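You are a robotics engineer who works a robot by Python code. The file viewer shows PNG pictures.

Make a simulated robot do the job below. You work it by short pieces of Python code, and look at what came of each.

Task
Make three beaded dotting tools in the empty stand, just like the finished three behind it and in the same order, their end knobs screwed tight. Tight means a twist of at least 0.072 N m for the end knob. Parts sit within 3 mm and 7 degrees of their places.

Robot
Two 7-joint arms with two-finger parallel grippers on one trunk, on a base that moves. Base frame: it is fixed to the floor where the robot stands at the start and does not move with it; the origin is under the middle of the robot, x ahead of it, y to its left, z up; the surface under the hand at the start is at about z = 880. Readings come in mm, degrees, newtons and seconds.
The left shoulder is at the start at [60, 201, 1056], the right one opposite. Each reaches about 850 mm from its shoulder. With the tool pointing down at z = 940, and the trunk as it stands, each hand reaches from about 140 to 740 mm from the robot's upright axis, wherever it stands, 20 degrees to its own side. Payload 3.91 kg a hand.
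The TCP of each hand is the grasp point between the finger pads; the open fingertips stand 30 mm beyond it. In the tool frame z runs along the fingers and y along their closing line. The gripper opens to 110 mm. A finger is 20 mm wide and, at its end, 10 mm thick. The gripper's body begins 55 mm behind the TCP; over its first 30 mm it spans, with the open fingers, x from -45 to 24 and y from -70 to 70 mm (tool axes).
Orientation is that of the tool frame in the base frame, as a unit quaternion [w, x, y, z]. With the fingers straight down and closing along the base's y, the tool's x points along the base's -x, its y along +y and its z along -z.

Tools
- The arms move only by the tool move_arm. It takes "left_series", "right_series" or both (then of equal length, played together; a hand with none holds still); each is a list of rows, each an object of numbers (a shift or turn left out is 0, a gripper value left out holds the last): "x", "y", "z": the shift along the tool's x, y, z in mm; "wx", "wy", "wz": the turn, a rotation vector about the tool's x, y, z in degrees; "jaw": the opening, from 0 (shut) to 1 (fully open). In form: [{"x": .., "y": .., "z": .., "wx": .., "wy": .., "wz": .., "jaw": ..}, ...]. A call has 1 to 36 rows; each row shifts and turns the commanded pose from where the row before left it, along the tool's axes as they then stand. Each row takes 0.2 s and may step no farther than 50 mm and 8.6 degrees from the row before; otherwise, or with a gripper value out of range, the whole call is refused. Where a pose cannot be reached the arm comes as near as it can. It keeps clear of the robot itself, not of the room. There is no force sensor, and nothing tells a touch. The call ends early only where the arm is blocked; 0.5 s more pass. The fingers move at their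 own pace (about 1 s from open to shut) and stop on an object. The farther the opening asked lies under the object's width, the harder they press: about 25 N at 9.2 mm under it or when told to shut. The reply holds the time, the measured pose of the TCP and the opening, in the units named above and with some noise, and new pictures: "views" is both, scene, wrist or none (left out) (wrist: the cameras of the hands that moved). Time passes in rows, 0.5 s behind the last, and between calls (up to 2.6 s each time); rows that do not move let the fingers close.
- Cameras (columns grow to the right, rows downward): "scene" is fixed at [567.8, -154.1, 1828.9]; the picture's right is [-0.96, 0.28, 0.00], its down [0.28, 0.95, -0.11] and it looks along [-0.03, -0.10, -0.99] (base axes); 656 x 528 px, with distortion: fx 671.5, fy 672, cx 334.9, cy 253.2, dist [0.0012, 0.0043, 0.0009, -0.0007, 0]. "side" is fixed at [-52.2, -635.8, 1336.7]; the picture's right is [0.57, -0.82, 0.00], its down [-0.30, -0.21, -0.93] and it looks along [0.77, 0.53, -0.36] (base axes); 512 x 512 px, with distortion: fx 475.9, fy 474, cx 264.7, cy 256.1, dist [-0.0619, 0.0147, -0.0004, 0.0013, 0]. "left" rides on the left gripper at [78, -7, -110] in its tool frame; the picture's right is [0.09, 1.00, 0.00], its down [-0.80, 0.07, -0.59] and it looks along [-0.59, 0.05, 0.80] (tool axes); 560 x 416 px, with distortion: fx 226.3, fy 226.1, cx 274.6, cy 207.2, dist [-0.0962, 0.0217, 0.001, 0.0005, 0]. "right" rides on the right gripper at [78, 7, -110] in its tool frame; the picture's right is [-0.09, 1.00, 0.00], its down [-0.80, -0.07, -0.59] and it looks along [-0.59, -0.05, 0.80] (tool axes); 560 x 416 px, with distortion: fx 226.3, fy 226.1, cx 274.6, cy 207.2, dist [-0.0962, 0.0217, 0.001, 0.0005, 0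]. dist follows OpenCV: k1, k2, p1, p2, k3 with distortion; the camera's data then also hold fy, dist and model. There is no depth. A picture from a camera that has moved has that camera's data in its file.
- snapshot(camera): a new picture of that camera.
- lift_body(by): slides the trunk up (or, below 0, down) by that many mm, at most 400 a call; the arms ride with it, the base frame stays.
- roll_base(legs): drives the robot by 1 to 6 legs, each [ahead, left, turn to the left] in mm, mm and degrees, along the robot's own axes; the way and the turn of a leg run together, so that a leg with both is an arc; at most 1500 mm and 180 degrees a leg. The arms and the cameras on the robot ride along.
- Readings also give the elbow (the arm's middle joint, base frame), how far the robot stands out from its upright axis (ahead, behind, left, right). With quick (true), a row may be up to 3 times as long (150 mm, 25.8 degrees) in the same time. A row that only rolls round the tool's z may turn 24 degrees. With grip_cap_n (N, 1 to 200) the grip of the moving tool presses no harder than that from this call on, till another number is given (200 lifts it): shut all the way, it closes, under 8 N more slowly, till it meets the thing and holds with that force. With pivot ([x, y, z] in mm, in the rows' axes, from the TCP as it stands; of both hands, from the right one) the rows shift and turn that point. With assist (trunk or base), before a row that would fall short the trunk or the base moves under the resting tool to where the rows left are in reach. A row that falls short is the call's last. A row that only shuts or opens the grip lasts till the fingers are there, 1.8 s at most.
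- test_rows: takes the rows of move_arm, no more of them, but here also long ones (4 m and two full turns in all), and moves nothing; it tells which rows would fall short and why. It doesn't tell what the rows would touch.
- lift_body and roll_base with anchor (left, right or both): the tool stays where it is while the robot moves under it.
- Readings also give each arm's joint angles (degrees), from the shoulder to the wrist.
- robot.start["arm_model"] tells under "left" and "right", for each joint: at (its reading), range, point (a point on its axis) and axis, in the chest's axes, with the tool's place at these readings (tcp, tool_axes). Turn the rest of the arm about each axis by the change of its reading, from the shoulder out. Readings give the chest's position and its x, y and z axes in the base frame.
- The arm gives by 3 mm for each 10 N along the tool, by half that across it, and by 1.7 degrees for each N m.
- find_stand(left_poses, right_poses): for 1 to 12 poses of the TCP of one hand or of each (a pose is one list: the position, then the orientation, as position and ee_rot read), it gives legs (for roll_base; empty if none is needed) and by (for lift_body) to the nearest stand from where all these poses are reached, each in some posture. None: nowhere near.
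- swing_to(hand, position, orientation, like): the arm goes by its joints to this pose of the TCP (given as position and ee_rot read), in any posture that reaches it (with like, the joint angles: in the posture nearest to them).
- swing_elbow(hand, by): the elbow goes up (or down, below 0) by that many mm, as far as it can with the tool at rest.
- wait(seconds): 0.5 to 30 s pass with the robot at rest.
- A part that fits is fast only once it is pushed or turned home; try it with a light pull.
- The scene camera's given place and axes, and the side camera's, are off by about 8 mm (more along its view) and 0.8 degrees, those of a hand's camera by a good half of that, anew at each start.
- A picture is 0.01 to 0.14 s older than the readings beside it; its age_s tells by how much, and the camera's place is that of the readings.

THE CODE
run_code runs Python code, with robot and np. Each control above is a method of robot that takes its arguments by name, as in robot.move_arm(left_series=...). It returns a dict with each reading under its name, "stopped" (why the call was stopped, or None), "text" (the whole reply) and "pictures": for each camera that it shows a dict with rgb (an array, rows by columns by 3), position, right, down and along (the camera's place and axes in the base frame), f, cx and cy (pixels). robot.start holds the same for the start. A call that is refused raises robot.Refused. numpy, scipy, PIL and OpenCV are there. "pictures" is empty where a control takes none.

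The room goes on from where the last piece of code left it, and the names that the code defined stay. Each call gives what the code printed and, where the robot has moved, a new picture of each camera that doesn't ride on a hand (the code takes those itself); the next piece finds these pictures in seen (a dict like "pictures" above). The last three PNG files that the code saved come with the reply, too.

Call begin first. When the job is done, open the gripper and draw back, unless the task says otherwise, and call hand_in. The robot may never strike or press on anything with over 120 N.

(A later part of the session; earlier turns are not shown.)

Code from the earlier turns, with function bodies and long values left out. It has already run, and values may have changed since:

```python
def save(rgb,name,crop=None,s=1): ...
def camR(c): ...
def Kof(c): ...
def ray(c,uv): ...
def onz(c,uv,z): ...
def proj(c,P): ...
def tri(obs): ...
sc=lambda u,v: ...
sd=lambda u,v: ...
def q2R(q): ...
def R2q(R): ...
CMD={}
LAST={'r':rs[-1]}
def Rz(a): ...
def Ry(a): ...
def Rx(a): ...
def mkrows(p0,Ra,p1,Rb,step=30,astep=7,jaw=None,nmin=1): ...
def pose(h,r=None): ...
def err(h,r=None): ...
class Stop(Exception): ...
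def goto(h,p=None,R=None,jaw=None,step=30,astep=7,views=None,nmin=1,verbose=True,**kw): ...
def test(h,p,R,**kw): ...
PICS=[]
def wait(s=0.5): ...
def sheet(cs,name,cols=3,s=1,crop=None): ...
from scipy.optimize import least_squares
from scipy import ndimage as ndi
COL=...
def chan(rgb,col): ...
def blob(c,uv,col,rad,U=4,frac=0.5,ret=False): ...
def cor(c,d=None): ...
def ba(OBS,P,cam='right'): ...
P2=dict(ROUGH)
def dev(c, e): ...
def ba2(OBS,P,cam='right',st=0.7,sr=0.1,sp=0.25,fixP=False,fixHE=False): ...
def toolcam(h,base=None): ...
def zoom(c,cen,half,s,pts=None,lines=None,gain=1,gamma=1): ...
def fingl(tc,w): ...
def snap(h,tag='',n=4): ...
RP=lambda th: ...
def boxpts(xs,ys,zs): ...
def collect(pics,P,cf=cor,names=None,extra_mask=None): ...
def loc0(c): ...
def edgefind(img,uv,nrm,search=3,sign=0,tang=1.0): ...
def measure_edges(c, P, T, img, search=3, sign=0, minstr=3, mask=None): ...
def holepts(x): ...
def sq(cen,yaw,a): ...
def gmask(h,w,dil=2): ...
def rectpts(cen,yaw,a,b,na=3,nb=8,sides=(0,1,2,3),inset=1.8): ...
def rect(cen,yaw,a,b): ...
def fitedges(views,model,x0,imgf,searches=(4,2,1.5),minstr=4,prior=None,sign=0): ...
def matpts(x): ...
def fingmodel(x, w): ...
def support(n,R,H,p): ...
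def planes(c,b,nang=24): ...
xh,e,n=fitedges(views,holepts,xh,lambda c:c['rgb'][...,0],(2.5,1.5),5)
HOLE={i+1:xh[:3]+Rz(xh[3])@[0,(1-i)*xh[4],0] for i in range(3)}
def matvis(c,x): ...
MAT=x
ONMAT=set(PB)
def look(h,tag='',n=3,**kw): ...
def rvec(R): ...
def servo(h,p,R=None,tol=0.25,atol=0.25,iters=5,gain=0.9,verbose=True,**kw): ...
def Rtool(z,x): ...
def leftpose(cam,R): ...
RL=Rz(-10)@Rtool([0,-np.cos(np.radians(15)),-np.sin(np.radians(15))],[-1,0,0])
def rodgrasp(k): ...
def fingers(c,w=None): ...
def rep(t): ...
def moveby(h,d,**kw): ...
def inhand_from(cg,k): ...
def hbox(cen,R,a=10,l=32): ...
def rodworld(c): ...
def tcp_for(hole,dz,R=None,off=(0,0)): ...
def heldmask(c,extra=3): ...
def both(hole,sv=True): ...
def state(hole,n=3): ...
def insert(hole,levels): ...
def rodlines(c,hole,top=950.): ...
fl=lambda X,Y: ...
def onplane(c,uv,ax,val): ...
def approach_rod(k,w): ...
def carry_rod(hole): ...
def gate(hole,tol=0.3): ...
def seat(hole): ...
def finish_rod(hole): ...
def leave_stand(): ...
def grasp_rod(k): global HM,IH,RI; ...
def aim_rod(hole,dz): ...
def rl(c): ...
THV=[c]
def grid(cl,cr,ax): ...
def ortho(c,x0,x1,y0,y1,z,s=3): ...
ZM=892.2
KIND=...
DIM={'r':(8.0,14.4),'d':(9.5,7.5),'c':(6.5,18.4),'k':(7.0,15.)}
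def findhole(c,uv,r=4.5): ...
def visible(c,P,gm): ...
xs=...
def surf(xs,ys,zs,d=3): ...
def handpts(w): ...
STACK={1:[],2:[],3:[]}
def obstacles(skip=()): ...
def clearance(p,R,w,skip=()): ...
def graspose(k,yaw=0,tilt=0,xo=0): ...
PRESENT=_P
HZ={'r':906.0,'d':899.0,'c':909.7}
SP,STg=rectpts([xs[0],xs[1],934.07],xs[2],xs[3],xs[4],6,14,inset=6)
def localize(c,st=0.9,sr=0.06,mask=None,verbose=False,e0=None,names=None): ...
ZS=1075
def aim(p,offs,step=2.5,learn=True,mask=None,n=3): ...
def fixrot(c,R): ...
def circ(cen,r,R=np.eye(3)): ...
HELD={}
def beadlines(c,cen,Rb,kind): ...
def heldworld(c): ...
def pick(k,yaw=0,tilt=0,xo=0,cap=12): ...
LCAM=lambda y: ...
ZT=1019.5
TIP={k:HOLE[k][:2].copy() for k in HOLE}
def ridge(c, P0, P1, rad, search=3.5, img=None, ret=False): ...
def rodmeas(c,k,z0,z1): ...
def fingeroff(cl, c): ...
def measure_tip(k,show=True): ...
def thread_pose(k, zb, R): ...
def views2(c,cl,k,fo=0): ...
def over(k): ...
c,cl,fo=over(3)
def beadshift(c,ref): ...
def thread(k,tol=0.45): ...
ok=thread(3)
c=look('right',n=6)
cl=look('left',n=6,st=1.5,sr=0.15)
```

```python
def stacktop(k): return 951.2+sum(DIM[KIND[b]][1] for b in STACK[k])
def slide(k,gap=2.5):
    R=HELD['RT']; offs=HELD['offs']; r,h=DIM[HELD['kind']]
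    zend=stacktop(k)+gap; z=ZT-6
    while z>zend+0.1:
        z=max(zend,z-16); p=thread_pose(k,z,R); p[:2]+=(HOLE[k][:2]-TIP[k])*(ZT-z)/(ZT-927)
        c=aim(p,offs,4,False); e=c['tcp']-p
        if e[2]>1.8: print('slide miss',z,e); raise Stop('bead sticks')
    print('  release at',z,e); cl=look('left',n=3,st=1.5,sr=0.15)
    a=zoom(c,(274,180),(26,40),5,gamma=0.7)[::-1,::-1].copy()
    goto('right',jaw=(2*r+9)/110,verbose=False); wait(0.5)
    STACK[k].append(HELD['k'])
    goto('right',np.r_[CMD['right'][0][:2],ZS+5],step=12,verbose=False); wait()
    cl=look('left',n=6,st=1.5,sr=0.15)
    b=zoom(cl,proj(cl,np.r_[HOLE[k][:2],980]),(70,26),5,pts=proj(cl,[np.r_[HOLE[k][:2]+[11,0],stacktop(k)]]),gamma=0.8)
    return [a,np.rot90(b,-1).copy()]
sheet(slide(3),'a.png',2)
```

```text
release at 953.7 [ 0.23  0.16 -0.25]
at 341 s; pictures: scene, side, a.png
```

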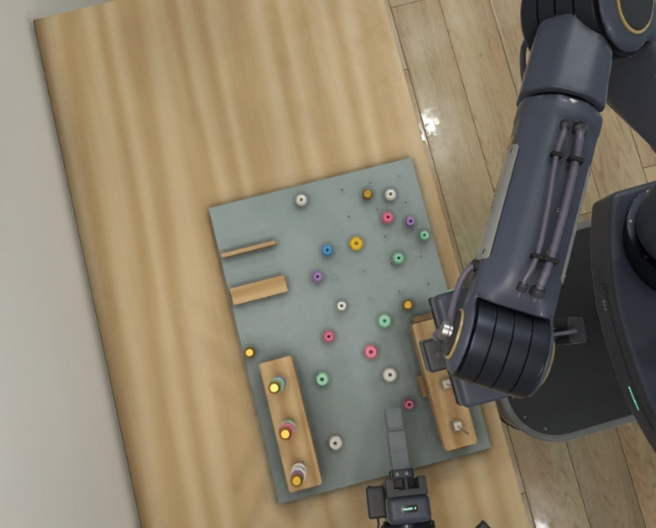

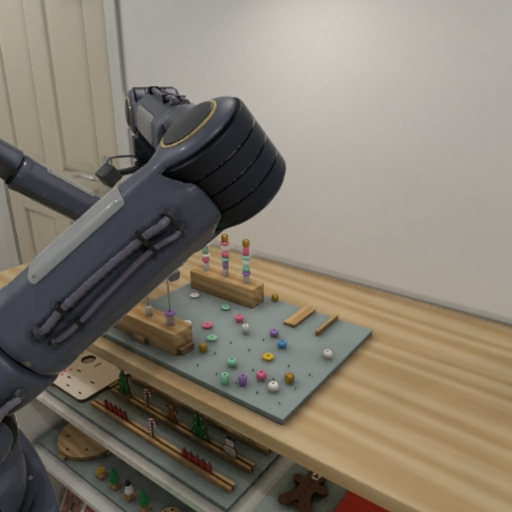

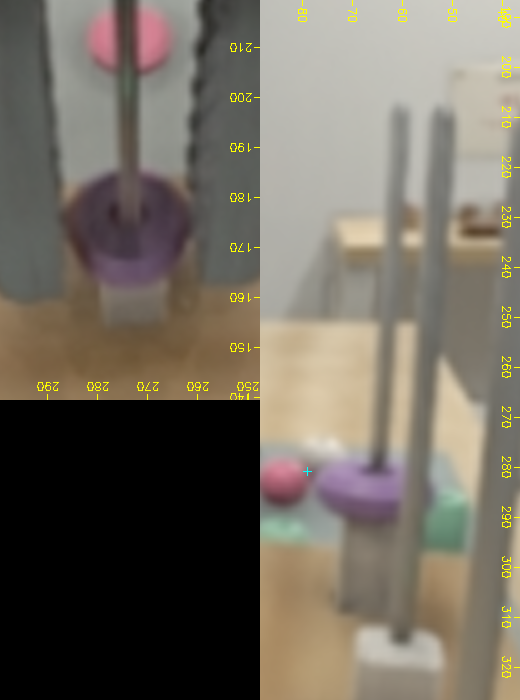

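```python
def fetch(b,k,yaw=0,tilt=0,xo=0,cap=12):
    if P2[b][1]>-125 and CMD['left'][0][1]<110: goto('left',LCAM(240),RL,step=25,verbose=False)
    pick(b,yaw,tilt,xo,cap)
    wd=LAST['r']['right_width']; 
    if abs(wd-(2*DIM[KIND[b]][0]-0.9))>1.5: raise Stop('width %.1f'%wd)
    c,cl,fo=over(k); HELD['fo']=fo
    HELD['v2']=views2(c,cl,k,fo); sheet(HELD['v2'],'b.png',2)
fetch('gr',3,15)
```

```text
gr clearance [(8.6, 'pin'), (49.2, 'rod3')]
  bead seen off map by [ 0.37 -0.29]
  at bead, miss [-0.54  0.03  0.11] tries 1 (5, 0, 21) [0.1  0.07 0.16]
  width 15.3 in hand [-0.49  0.28 26.95]
  hole off model [0.72 0.11] [273.83 180.44]
  hole off model [ 0.95 -0.07] [273.53 180.68]
  tip: right 0.12 (q 15) left -2.11 (q 48) finger [0.55 1.18] -> lean [-3.49  0.84]
at 359 s; pictures: scene, side, a.png, b.png
```

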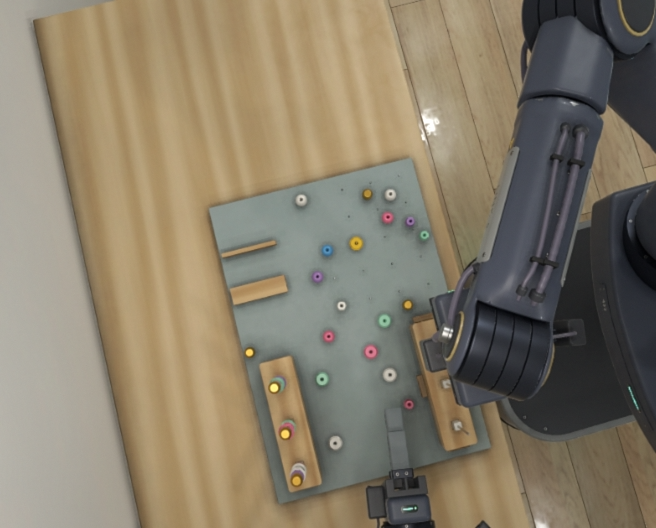

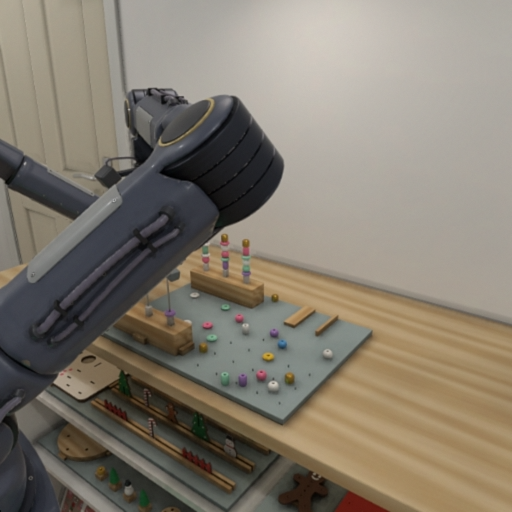

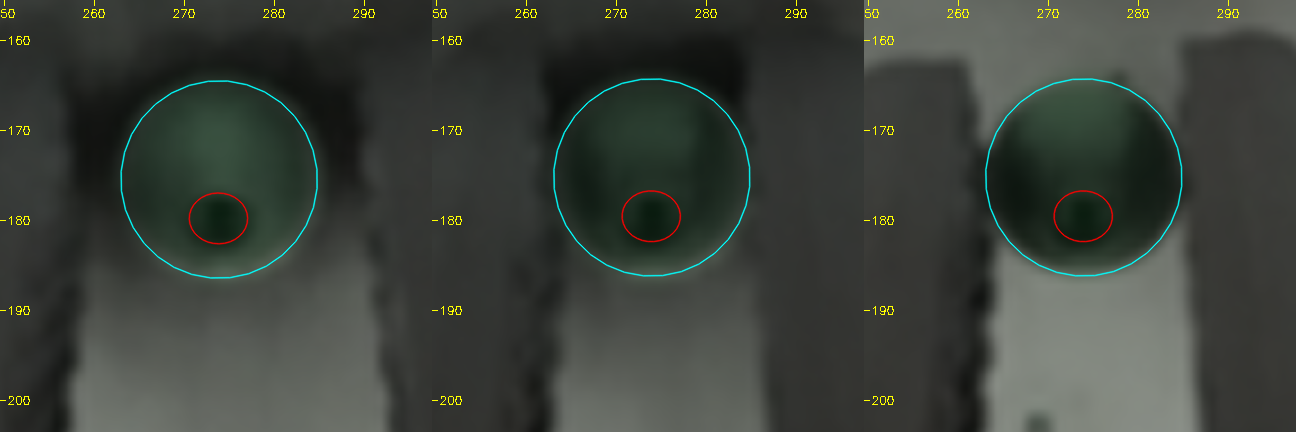

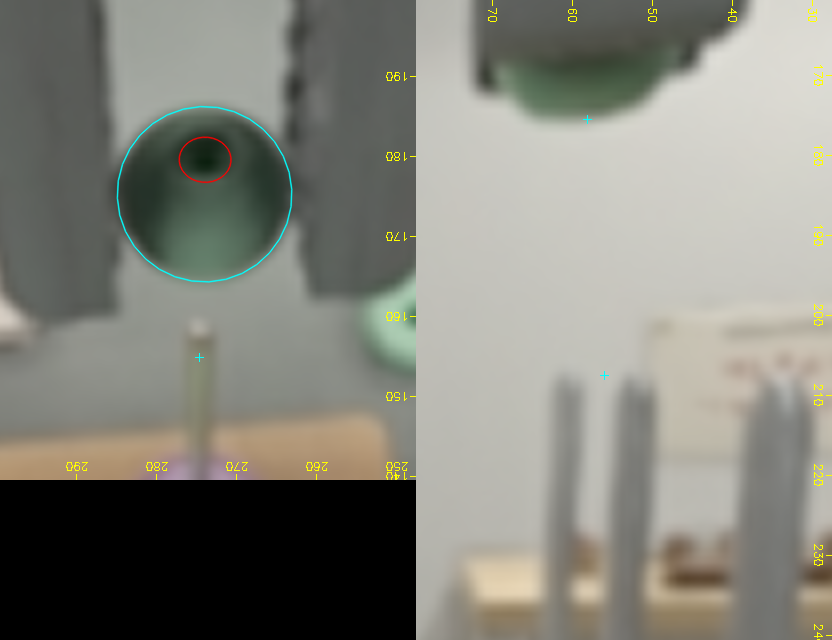

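```python
def ridge(c,P0,P1,rad,search=3.0,dark=False):
    img=c['rgb']
    uv=proj(c,np.linspace(P0,P1,9)); t=uv[-1]-uv[0]; t/=np.linalg.norm(t); n=np.array([t[1],-t[0]])
    m=(np.array(P0)+P1)/2; d=np.cross(np.array(P1)-P0,m-c['position']); d/=np.linalg.norm(d)
    k=(proj(c,m+d)-proj(c,m))@n
    if k<0: d=-d;k=-k
    rp=max(rad*k,1.5); s=np.arange(-search-rp-2,search+rp+2.01,0.1)
    P=uv[:,None,:]+s[None,:,None]*n
    G=np.array([ndi.gaussian_filter1d(ndi.map_coordinates(img[...,ch].astype(float),[P[...,1],P[...,0]],order=3,mode='nearest'),4,axis=1,order=1)*10 for ch in range(3)])
    cs=np.arange(-search,search,0.02)
    if dark:
        g=G.mean((0,1)); sc_=np.sqrt(np.maximum(-np.interp(cs-rp,s,g),0)*np.maximum(np.interp(cs+rp,s,g),0))
    else:
        g=G.mean(1); A=np.array([np.interp(cs-rp,s,x) for x in g]); B=np.array([np.interp(cs+rp,s,x) for x in g]); sc_=np.sqrt(np.maximum(-(A*B).sum(0),0))
    j=sc_.argmax(); return cs[j]/k,d,sc_[j]
def rodmeas(c,k,z0,z1):
    ax=lambda z:np.r_[HOLE[k][:2]+(TIP[k]-HOLE[k][:2])*(z-927)/(ZT-927),z]
    o,d,q=ridge(c,ax(z0),ax(z1),1.5,dark=c['cam']=='left'); return o*(ZT-927)/((z0+z1)/2-927),d,q
def views2(c,cl,k,fo=0):
    cen,Rb=heldworld(c); T=np.r_[TIP[k],ZT]
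    a=zoom(c,(274,170),(26,30),8,lines=beadlines(c,cen,Rb,HELD['kind']),pts=[proj(c,T)],gamma=0.7)
    sh=np.array([fo,0,0]); h=DIM[HELD['kind']][1]
    b=zoom(cl,proj(cl,T+[0,0,12]),(36,26),8,pts=proj(cl,[T+sh,cen+sh-[0,0,h/2]]),lines=beadlines(cl,cen+sh,Rb,HELD['kind'])[1:],gamma=0.8)
    return [a[::-1,::-1].copy(),np.rot90(b,-1).copy()]
TIP[3]=HOLE[3][:2]+[-0.5,0.3]
c,cl,t,fo=measure_tip(3); TIP[3]=t
sheet(views2(c,cl,3,fo),'a.png',2)
```

```text
tip: right 0.18 (q 16) left 0.83 (q 24) finger [0.51 1.15] -> lean [-0.47  0.48]
at 359 s; pictures: a.png
```

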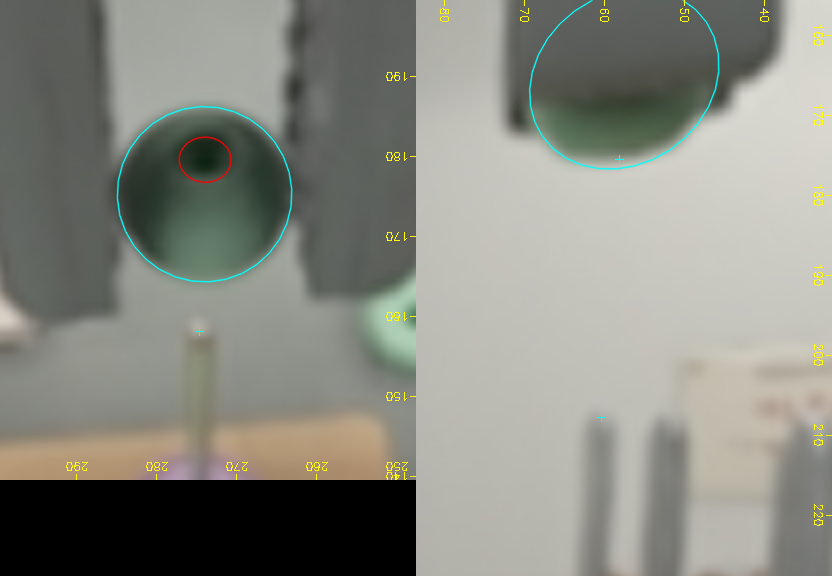

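```python
def place(k,gap=2.5):
    if np.linalg.norm(TIP[k]-HOLE[k][:2])>2.5: raise Stop('lean')
    if not thread(k):
        c=look('right',n=6); cl=look('left',n=6,st=1.5,sr=0.15); sheet(views2(c,cl,k,HELD.get('fo',0)),'c.png',2); raise Stop('not threaded')
    ims=slide(k,gap); sheet(ims,'c.png',2)
place(3)
fetch('wr1',3,0)
```

```text
try 0 dz -1.5 miss [-0.21  0.63  0.43] bead shift -0.00 (1.00)
  try 0 dz -3.5 miss [-0.05  0.92  0.59] bead shift -0.00 (1.00)
  try 0 dz -6 miss [-0.01  0.47  0.36] bead shift -0.00 (1.00)
  release at 961.2 [-0.41 -0.41  0.33]
wr1 clearance [(47.8, 'rest2'), (75.2, 'blue')]
  bead seen off map by [ 0.91 -0.77]
Traceback (most recent call last):
  File "code45", line 8, in <module>
    fetch('wr1',3,0)
    ~~~~~^^^^^^^^^^^
  File "code43", line 4, in fetch
    pick(b,yaw,tilt,xo,cap)
    ~~~~^^^^^^^^^^^^^^^^^^^
  File "code39", line 61, in pick
    if np.linalg.norm(q-top)>1.0: raise Stop('bead moved')
                                  ^^^^^^^^^^^^^^^^^^^^^^^^
Stop: bead moved
at 384 s; pictures: scene, side, c.png
```

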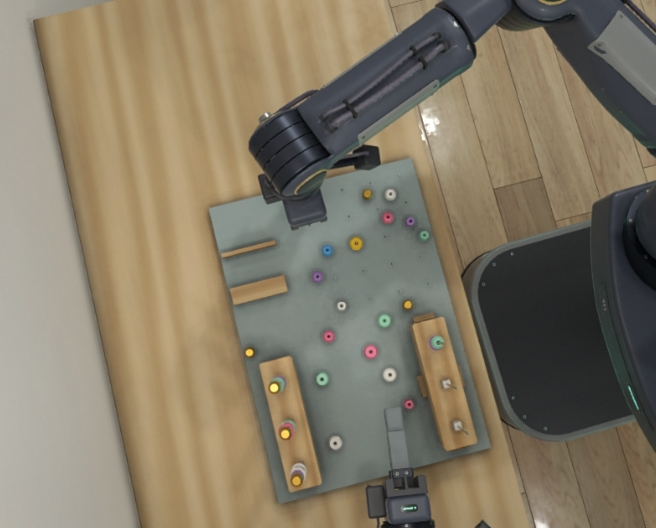

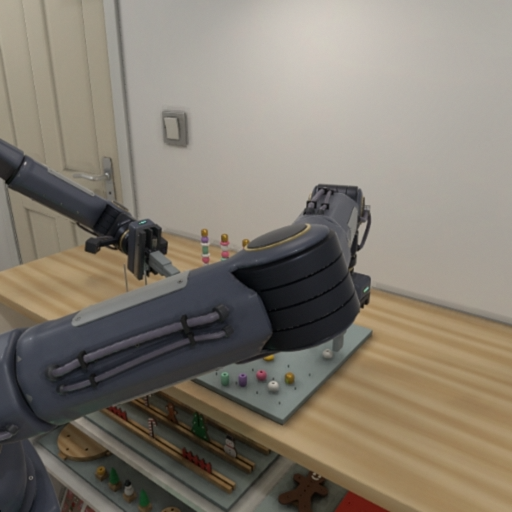

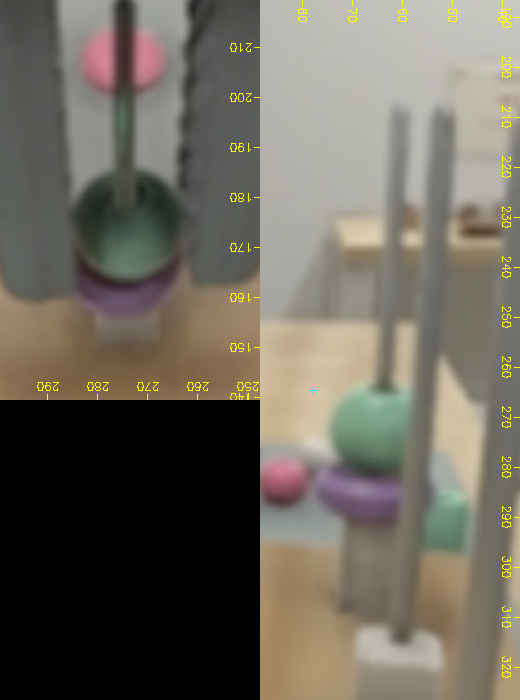

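```python
c=look('right',n=8,verbose=True)
def spherefit(c,cen,r=8.0,angs=None,search=2.0,free=(0,1)):
    x=np.array(cen,float)
    for it in range(2):
        d=x-c['position']; d/=np.linalg.norm(d); Rr=Rtool(d,c['down'])
        a=np.radians(angs if angs is not None else np.arange(0,360,15.)); U=np.c_[np.cos(a),np.sin(a),0*a]@Rr.T
        uv=proj(c,x+r*U); n=proj(c,x+(r+.1)*U)-uv; n/=np.linalg.norm(n,axis=1,keepdims=True)
        o,s=edgefind(c['rgb'].mean(2),uv,n,search,0); g=s>1.5; m=uv+o[:,None]*n
        f=lambda q:np.r_[((proj(c,x+[q[0],q[1],0]+(r+q[2])*U[g])-m[g])*n[g]).sum(1),q[2]*2]
        q=least_squares(f,[0,0,0],loss='cauchy',f_scale=0.3).x; x=x+[q[0],q[1],0]
    return x,r+q[2],g.sum()
cen=np.r_[P2['wr1'][:2],899.7]; print(spherefit(c,cen),cen)
sheet([zoom(c,proj(c,cen),24,10,lines=beadlines(c,cen,np.eye(3),'r'),gamma=0.8),zoom(c,(280,130),(280,130),1.5)],'a.png',2)
```

```text
loc (7, 0, 13) res 0.22 dev [-0.06  0.27  0.19 -0.01  0.   -0.04] sd [0.11 0.09 0.2 ]
(array([ 563.89, -339.02,  899.7 ]), np.float64(8.1745796263218), np.int64(24)) [ 563.29 -338.92  899.7 ]
at 384 s; pictures: a.png
```

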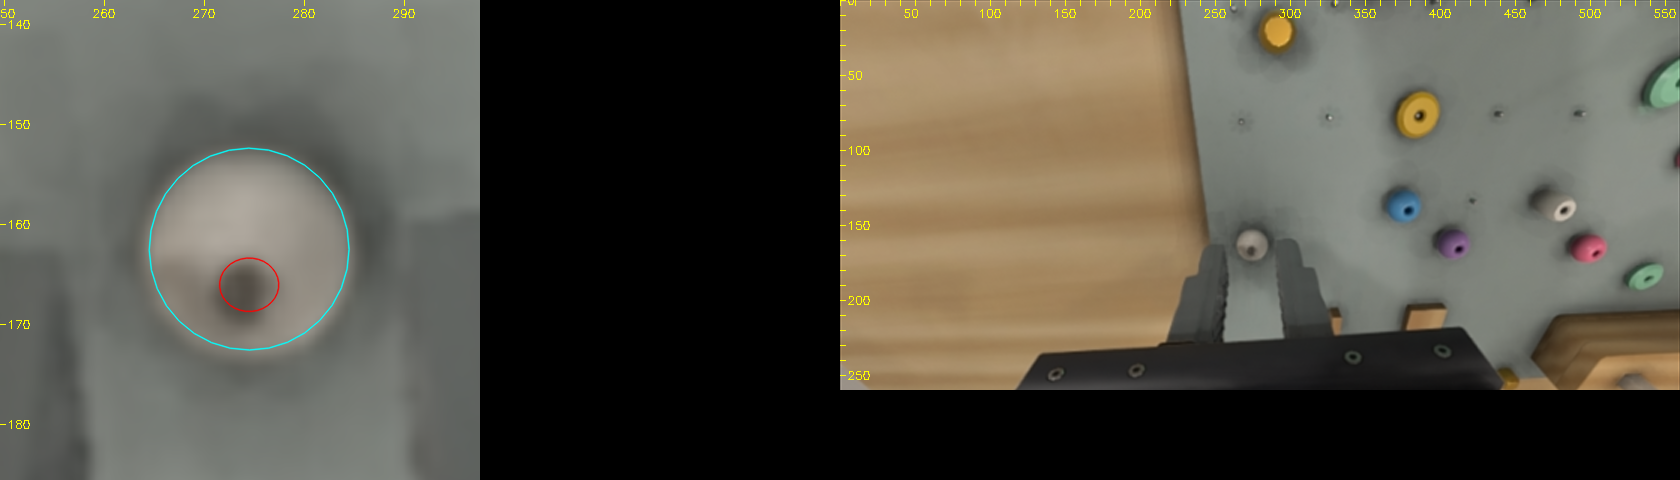

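```python
P2['wr1'][:2]=[563.85,-339.1]
fetch('wr1',3,0)
```

```text
wr1 clearance [(47.4, 'rest2'), (75.2, 'blue')]
  bead seen off map by [ 0.29 -0.33]
  at bead, miss [-0.39 -0.41  0.24] tries 1 (4, 0, 9) [0.1  0.09 0.19]
  width 15.0 in hand [-0.75 -0.05 26.92]
  hole off model [ 1.39 -0.07] [274.01 181.64]
  hole off model [0.7 0.3] [274.44 180.77]
  tip: right 0.10 (q 14) left 0.83 (q 26) finger [0.58 1.11] -> lean [-0.47  0.58]
at 404 s; pictures: scene, side, a.png, b.png
```

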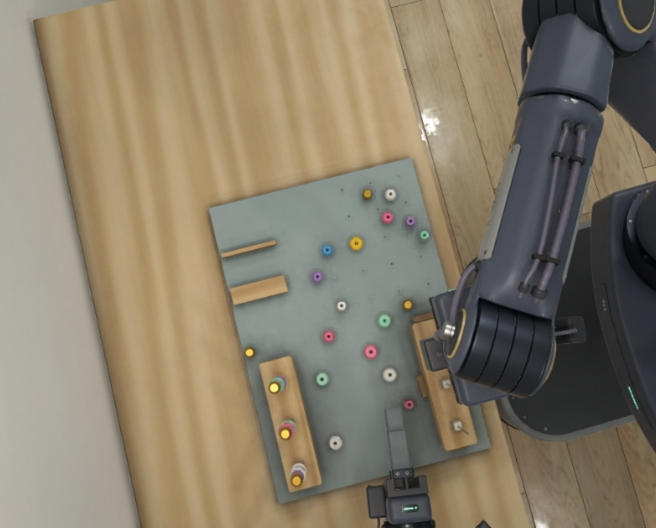

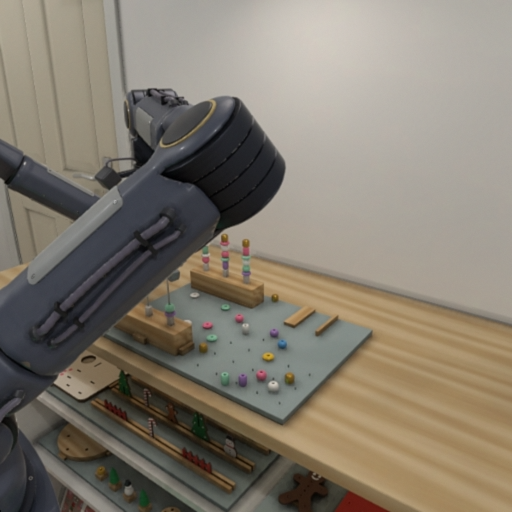

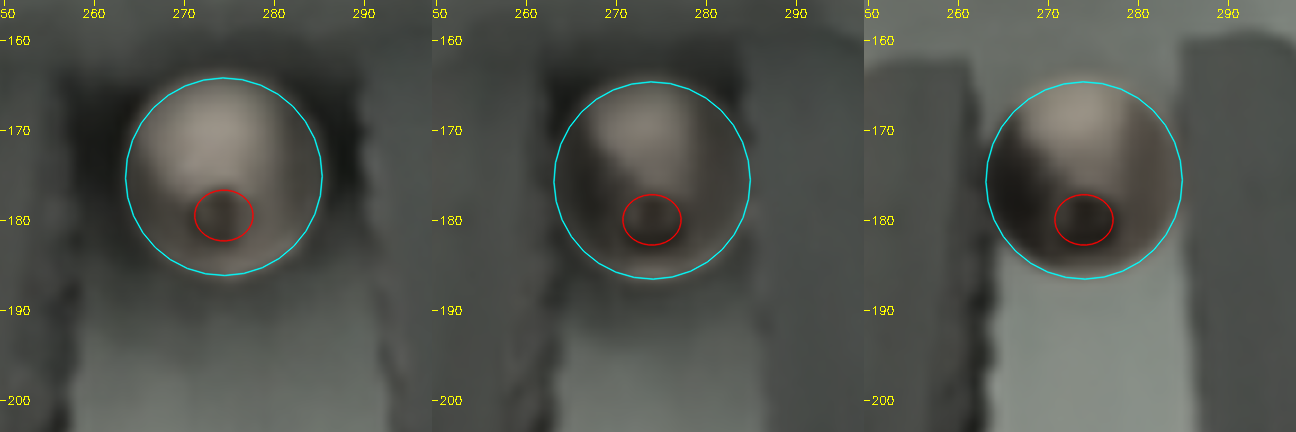

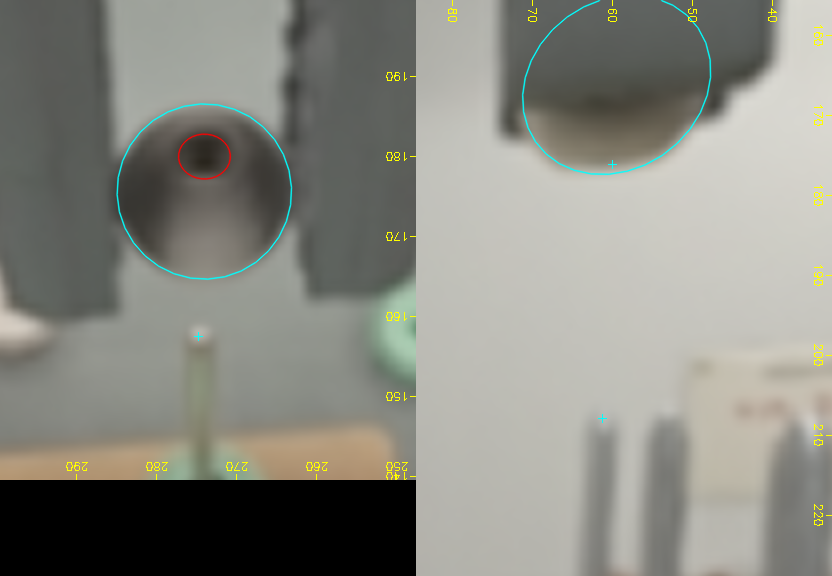

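```python
HELD['t'][0]+=0.2
place(3)
fetch('gd1',3,0)
```

```text
try 1 dz -1.5 miss [-0.59 -0.76  0.28] bead shift -0.00 (1.00)
  try 1 dz -3.5 miss [-0.1  -0.32 -0.17] bead shift -0.00 (1.00)
  try 1 dz -6 miss [-0.21 -0.91 -0.2 ] bead shift -0.00 (1.00)
  release at 975.6 [ 0.06 -0.14  0.46]
gd1 clearance [(9.8, 'pin'), (14.3, 'rod3')]
  bead seen off map by [ 2.56 -0.21]
Traceback (most recent call last):
  File "code48", line 4, in <module>
    fetch('gd1',3,0)
    ~~~~~^^^^^^^^^^^
  File "code43", line 4, in fetch
    pick(b,yaw,tilt,xo,cap)
    ~~~~^^^^^^^^^^^^^^^^^^^
  File "code39", line 61, in pick
    if np.linalg.norm(q-top)>1.0: raise Stop('bead moved')
                                  ^^^^^^^^^^^^^^^^^^^^^^^^
Stop: bead moved
at 427 s; pictures: scene, side, c.png
```

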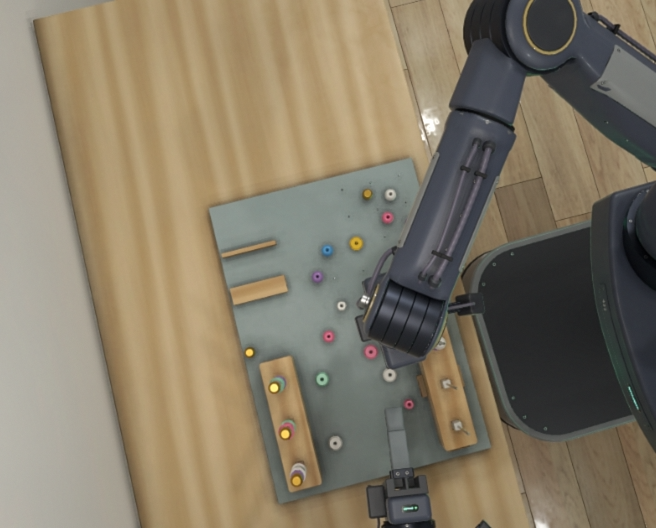

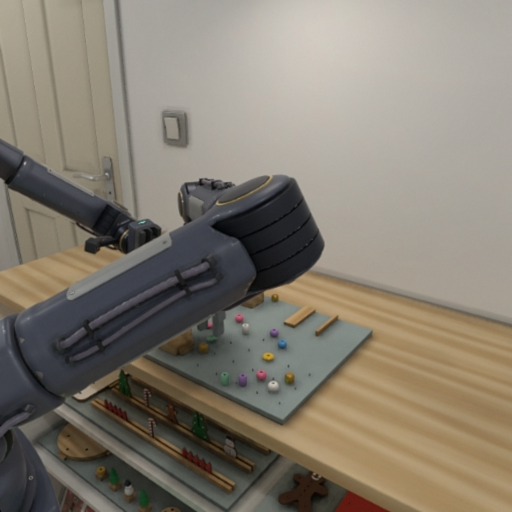

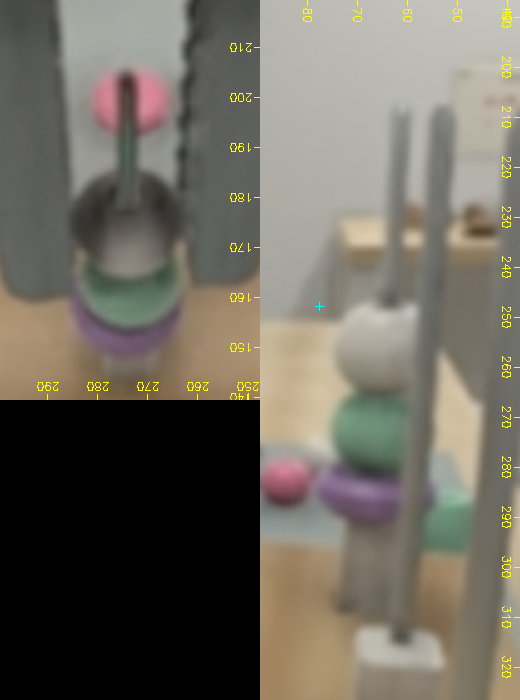

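```python
c=look('right',n=8,verbose=True)
cen=np.r_[P2['gd1'][:2],896.2]
sheet([zoom(c,proj(c,cen),24,10,lines=beadlines(c,cen,np.eye(3),'d'),gamma=0.7),zoom(c,(280,130),(280,130),1.5)],'a.png',2)
```

```text
loc (6, 0, 45) res 0.20 dev [-0.72 -0.04  0.59 -0.01  0.05 -0.09] sd [0.08 0.12 0.1 ]
at 427 s; pictures: a.png
```

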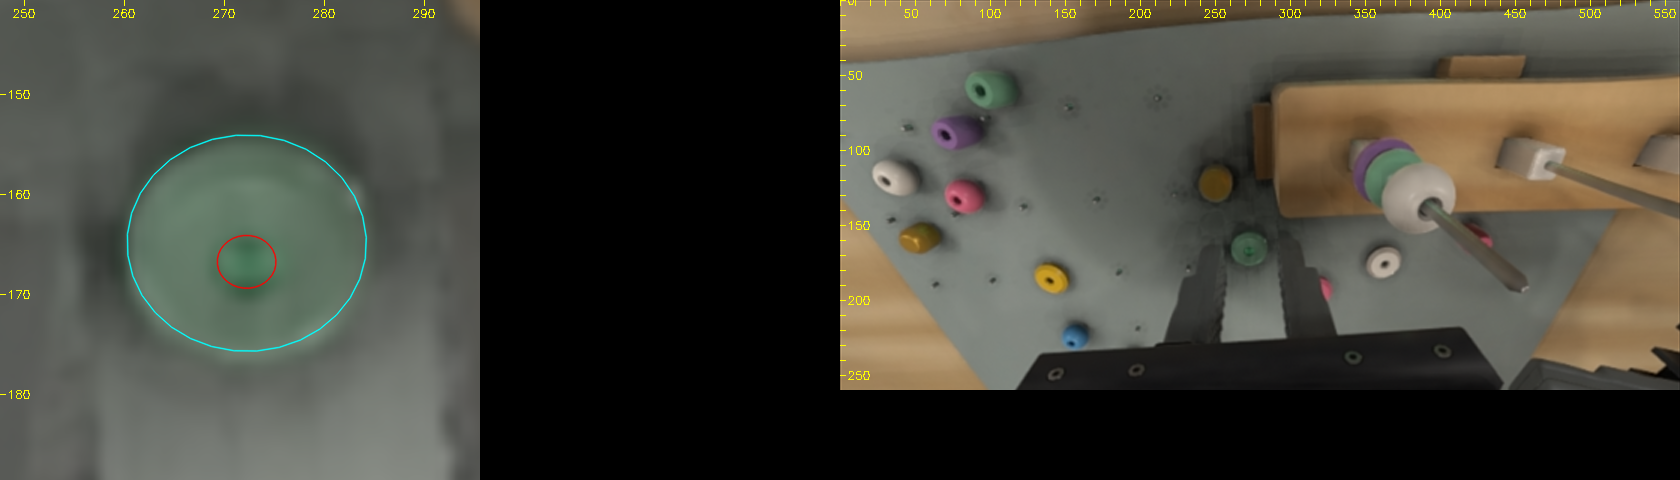

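```python
def pick(k,yaw=0,tilt=0,xo=0,cap=12):
    kind=KIND[k]; r,h=DIM[kind]; w=2*r+7
    p,R=graspose(k,yaw,tilt,xo); print(k,'clearance',clearance(p,R,w,[k]))
    if CMD['right'][0][2]<ZS-1: goto('right',np.r_[CMD['right'][0][:2],ZS],verbose=False)
    goto('right',np.r_[p[:2],ZS],R,jaw=w/110,verbose=False)
    up=ZM+h+10-(p[2]-30)
    goto('right',p+[0,0,up+25],step=20,verbose=False); c=look('right'); fixrot(c,R); offs=[CMD['right'][0]-c['tcp']]
    c=aim(p+[0,0,up],offs,8,n=5)
    if kind!='k':
        top=np.r_[P2[k][:2],HZ[kind]]; hh=findhole(c,proj(c,top),3)
        if hh is not None:
            q=onz(c,hh,HZ[kind]); print('  hole seen off map by',(q-top)[:2])
            if np.linalg.norm(q-top)>3.2: raise Stop('bead moved')
    c=aim(p+[0,0,3],offs,4)
    if abs(c['tcp']-p)[:2].max()>2.5: raise Stop('lateral miss')
    for i in range(6):
        c=aim(p,offs,2); e=c['tcp']-p; et=R.T@e
        if (-0.9<e[2]<(0.45 if kind=='d' else 0.8) and abs(et[1])<0.6 and abs(et[0])<1.0) or i==5: break
        aim(p+[0,0,1.5],offs,2)
    print('  at bead, miss',e,'tries',i+1,c['nlm'],c['sd'][:3])
    ONMAT.discard(k); PRESENT.discard(k)
    c0=c
    goto('right',jaw=0,grip_cap_n=cap,verbose=False); wait(0.7); cg=look('right',n=6)
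    cen=np.r_[P2[k][:2],ZM+0.3+h/2]; t=cg['R'].T@(cen-cg['tcp']); print('  width',LAST['r']['right_width'],'in hand',t); t[1]=0.05
    HELD.clear(); HELD.update(k=k,kind=kind,t=t,R=cg['R'].T@Rz(yaw),yaw=yaw)
    moveby('right',[0,0,8],step=3); moveby('right',[0,0,22],step=10); c1=look('right',n=6)
    ims=[zoom(c0,(274,178),20,8,lines=beadlines(c0,np.r_[P2[k][:2],ZM+0.3+h/2],np.eye(3),kind),gamma=0.7)]+[zoom(cc,(274,178),20,8,lines=beadlines(cc,*heldworld(cc),kind),gamma=0.7) for cc in(cg,c1)]
    HELD['ims']=ims; sheet(ims,'a.png',3)
    goto('right',np.r_[CMD['right'][0][:2],ZS+10],step=20,verbose=False)
fetch('gd1',3,0)
```

```text
gd1 clearance [(9.8, 'pin'), (14.3, 'rod3')]
  hole seen off map by [ 2.54 -0.36]
  at bead, miss [-0.18  0.48 -0.61] tries 1 (5, 0, 36) [0.08 0.11 0.09]
  width 17.4 in hand [-0.4   0.17 27.07]
  tip: right -0.10 (q 35) left 0.83 (q 26) finger [0.68 1.18] -> lean [-0.57  0.49]
at 445 s; pictures: scene, side, a.png, b.png
```

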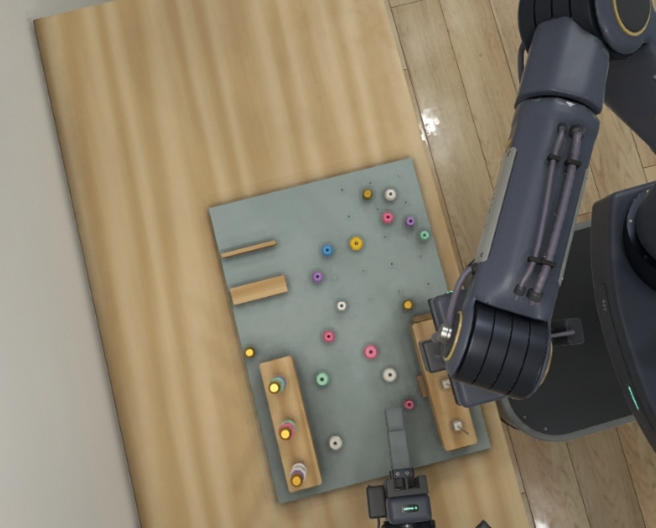

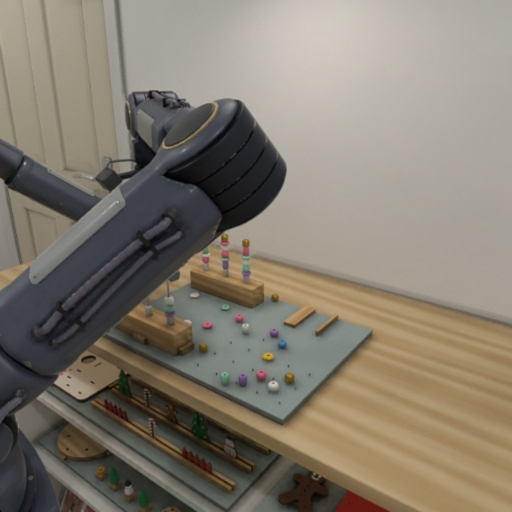

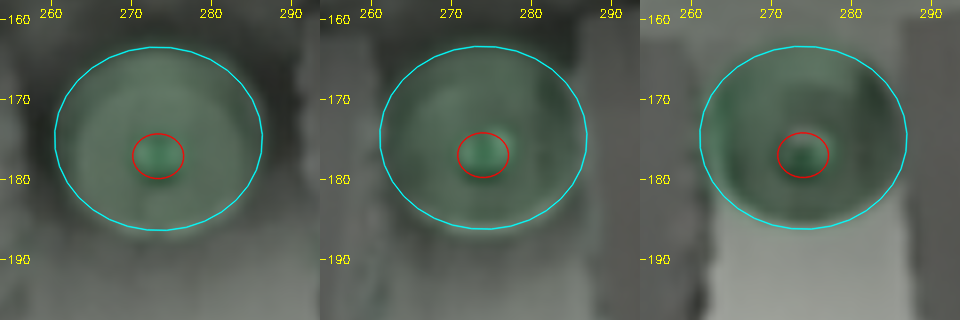

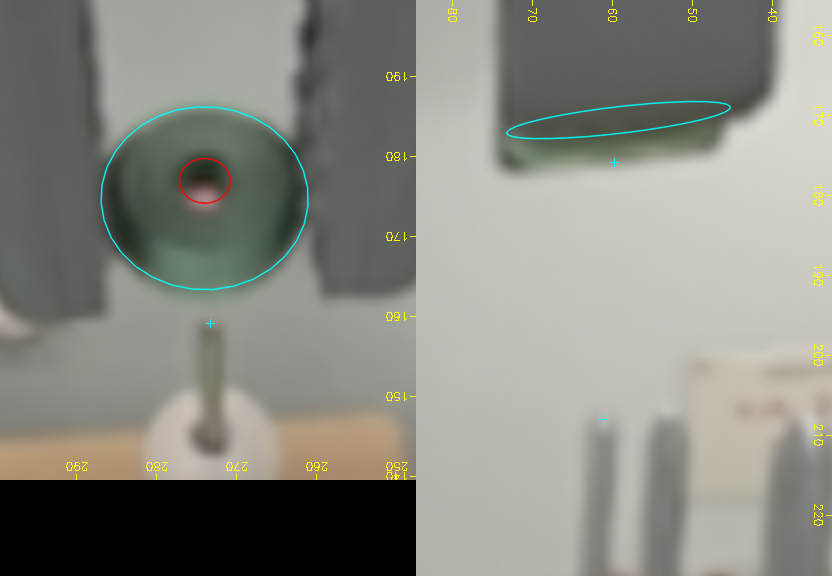

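```python
HELD['t'][0]+=0.3
place(3)
fetch('pcyl',3,0)
```

```text
try 0 dz -1.5 miss [-0.41  0.07  0.16] bead shift -0.00 (0.98)
  try 0 dz -3.5 miss [-0.34  0.29  0.28] bead shift -0.00 (0.98)
  try 0 dz -6 miss [-0.28 -0.24  0.06] bead shift 0.15 (0.94)
  release at 990.0 [-0.01  0.27  0.09]
pcyl clearance [(8.5, 'blk'), (10.7, 'rod2')]
  hole seen off map by [ 0.79 -0.11]
  at bead, miss [ 0.48 -0.24  0.29] tries 1 (2, 0, 36) [0.1 0.1 0.2]
  width 11.5 in hand [ 0.12 -0.27 26.72]
  tip: right -0.20 (q 49) left 0.30 (q 24) finger [-0.18  0.62] -> lean [-0.51  0.28]
at 481 s; pictures: scene, side, c.png, a.png, b.png
```

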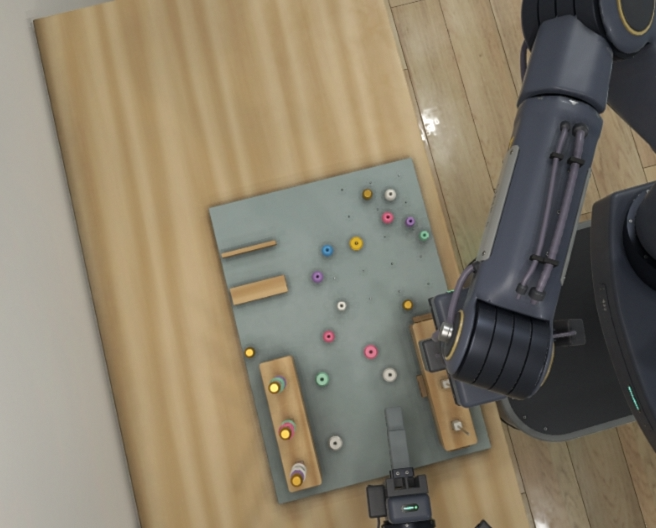

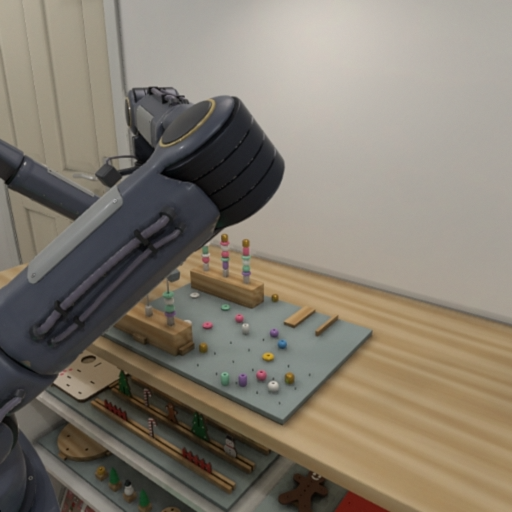

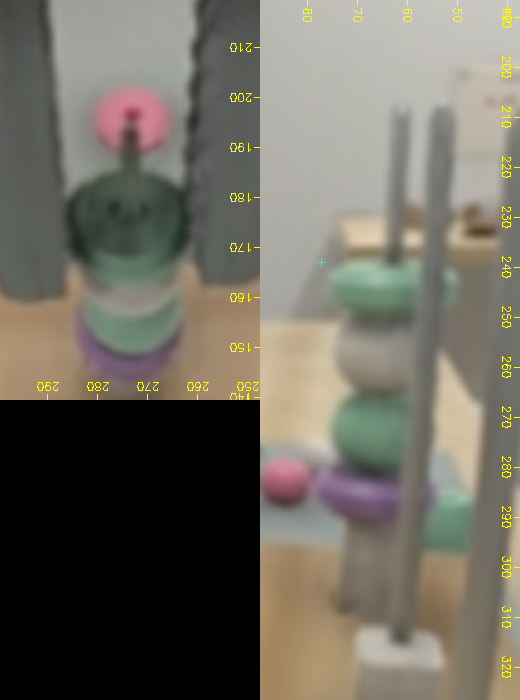

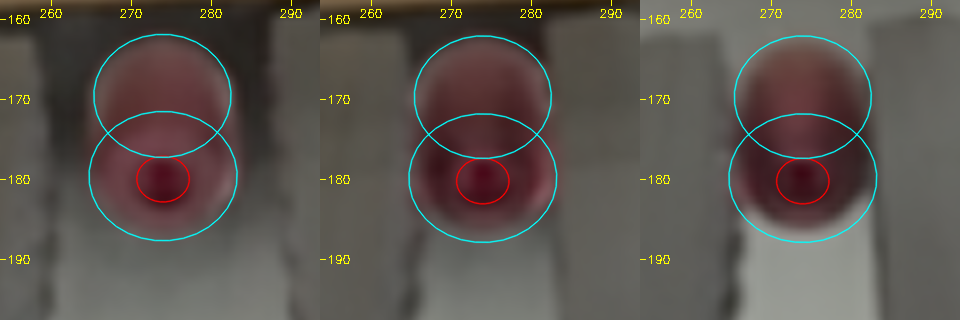

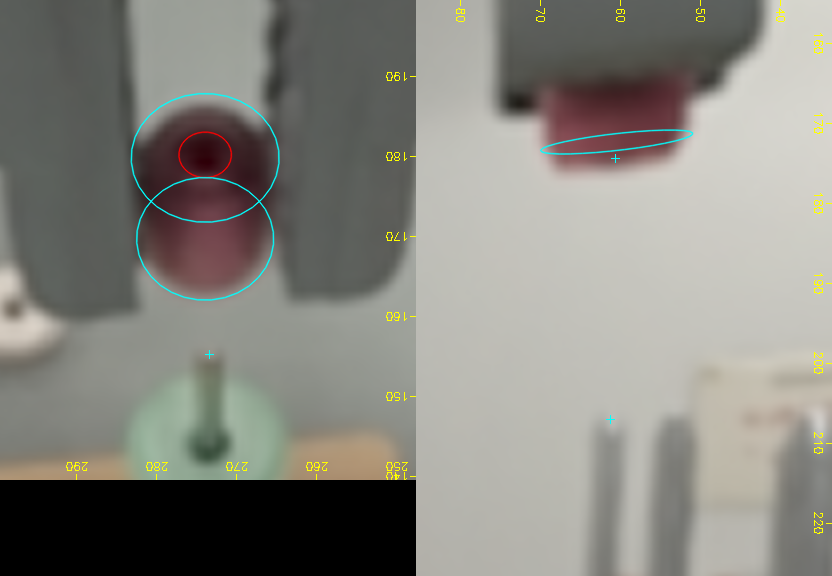

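```python
DIM['c']=(6.1,18.4)
place(3)
LCAM=lambda y:leftpose([479,y,1020],RL)
def measure_tip(k,show=True):
    c=look('right',n=6); cl=look('left',n=6,st=1.5,sr=0.15)
    o1,d1,q1=rodmeas(c,k,1004,1015); o2,d2,q2=rodmeas(cl,k,1013.5,1017); fo=fingeroff(cl,c)
    o2c=o2-np.mean(fo)*d2[0]
    dxy=np.linalg.solve(np.array([d1[:2],d2[:2]]),[o1,o2c]); 
    print('  tip: right %.2f (q %.0f) left %.2f (q %.0f) finger'%(o1,q1,o2,q2),np.round(fo,2),'-> lean',TIP[k]+dxy-HOLE[k][:2])
    return c,cl,TIP[k]+dxy,np.mean(fo)
fetch('pucyl',2,-60)
```

```text
try 1 dz -1.5 miss [-0.1  -0.32  0.19] bead shift -0.00 (1.00)
  try 1 dz -3.5 miss [-0.8   0.22  0.33] bead shift -0.00 (1.00)
  try 1 dz -6 miss [-0.7  -0.18 -0.1 ] bead shift -0.00 (1.00)
  release at 997.5 [-0.29  0.62  0.19]
pucyl clearance [(6.1, 'pin'), (72.3, 'rod3')]
  hole seen off map by [-0.19  0.07]
  at bead, miss [ 0.08 -0.5  -0.08] tries 1 (4, 0, 4) [0.11 0.15 0.2 ]
  width 12.0 in hand [-1.05 -0.18 27.1 ]
  tip: right 0.10 (q 28) left -0.42 (q 22) finger [-0.31  0.09] -> lean [-0.29  0.14]
at 516 s; pictures: scene, side, c.png, a.png, b.png
```

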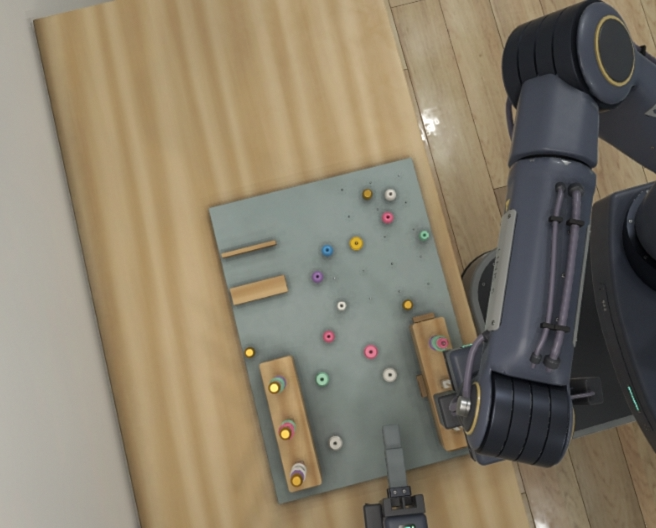

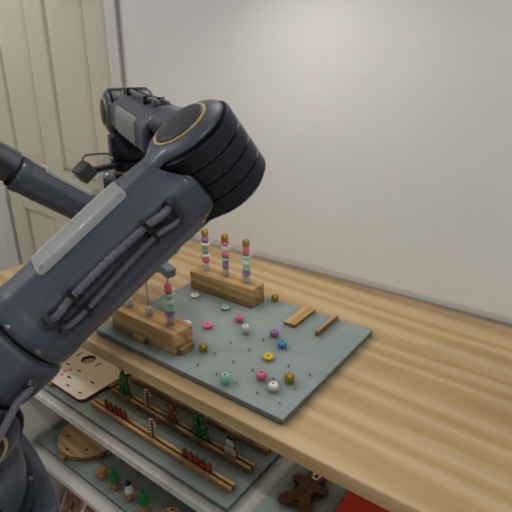

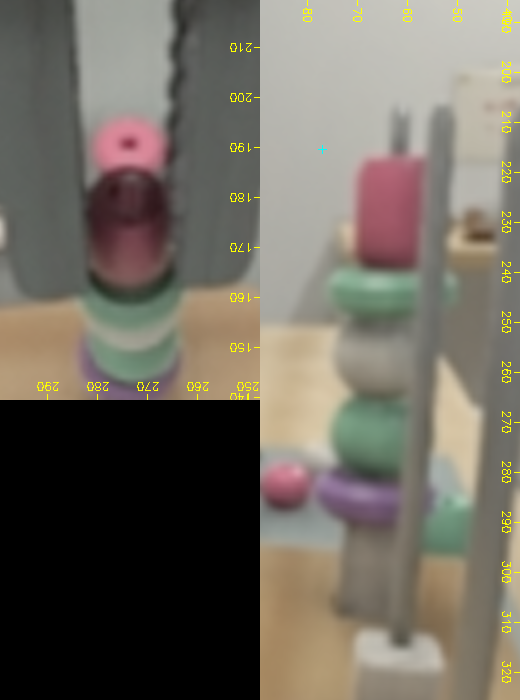

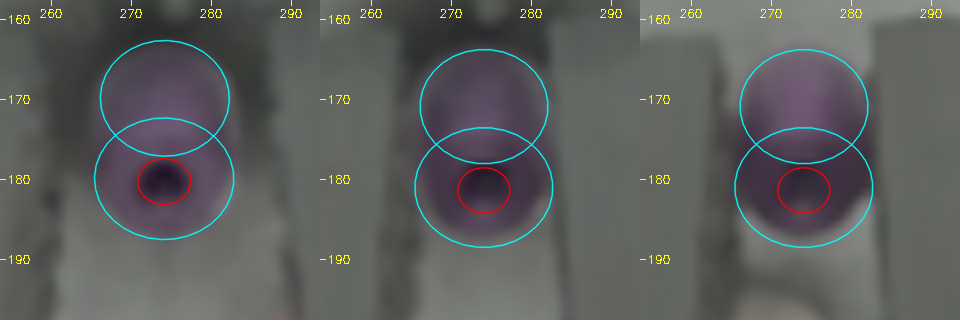

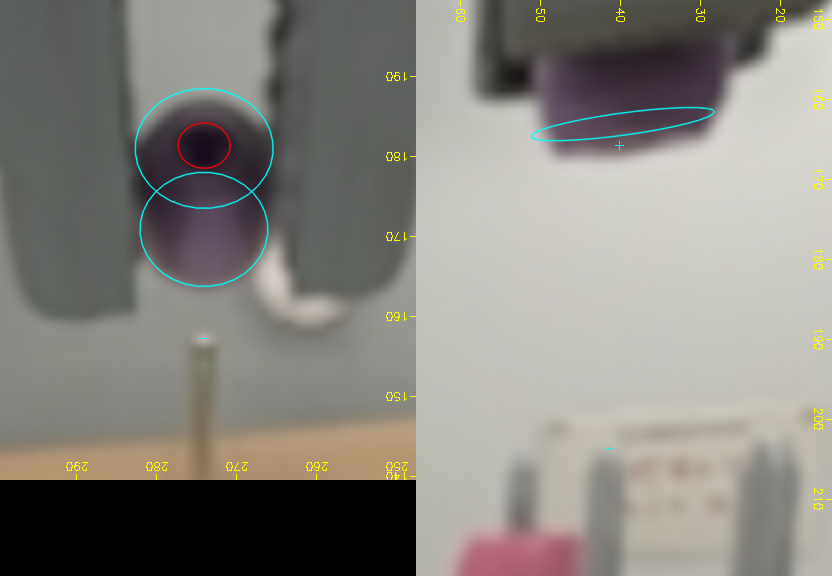

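```python
HELD['t'][0]+=0.45
place(2)
for b in('gd2','wd2'):
    for tl in(10,12,14): print(b,tl,clearance(*graspose(b,0,tl,4),26,[b]))
cl_=clearance(*graspose('gd2',0,11,4),26,['gd2'])
if min(cl_[0][0],cl_[1][0])>6: fetch('gd2',2,0,11,4)
```

```text
try 0 dz -1.5 miss [-0.29 -0.04 -0.09] bead shift -0.00 (1.00)
  try 0 dz -3.5 miss [-0.08  0.1   0.1 ] bead shift -0.00 (1.00)
  try 0 dz -6 miss [-0.09 -0.31  0.06] bead shift 0.15 (1.00)
  release at 953.7 [-0.65  0.35 -0.12]
gd2 10 [(15.7, 'stand2'), (7.6, 'fin')]
gd2 12 [(15.8, 'stand2'), (10.8, 'fin')]
gd2 14 [(15.9, 'stand2'), (13.1, 'rod3')]
wd2 10 [(12.3, 'stand2'), (3.4, 'fin')]
wd2 12 [(12.4, 'stand2'), (6.6, 'fin')]
wd2 14 [(12.5, 'stand2'), (9.9, 'fin')]
gd2 clearance [(15.8, 'stand2'), (9.2, 'fin')]
  hole seen off map by [-0.04 -0.1 ]
  at bead, miss [ 0.08 -0.46  0.38] tries 1 (6, 0, 22) [0.06 0.06 0.09]
  width 17.6 in hand [ 3.42  0.06 28.54]
  tip: right 0.08 (q 32) left 0.12 (q 25) finger [-0.28  0.48] -> lean [-0.26  0.21]
at 557 s; pictures: scene, side, c.png, a.png, b.png
```

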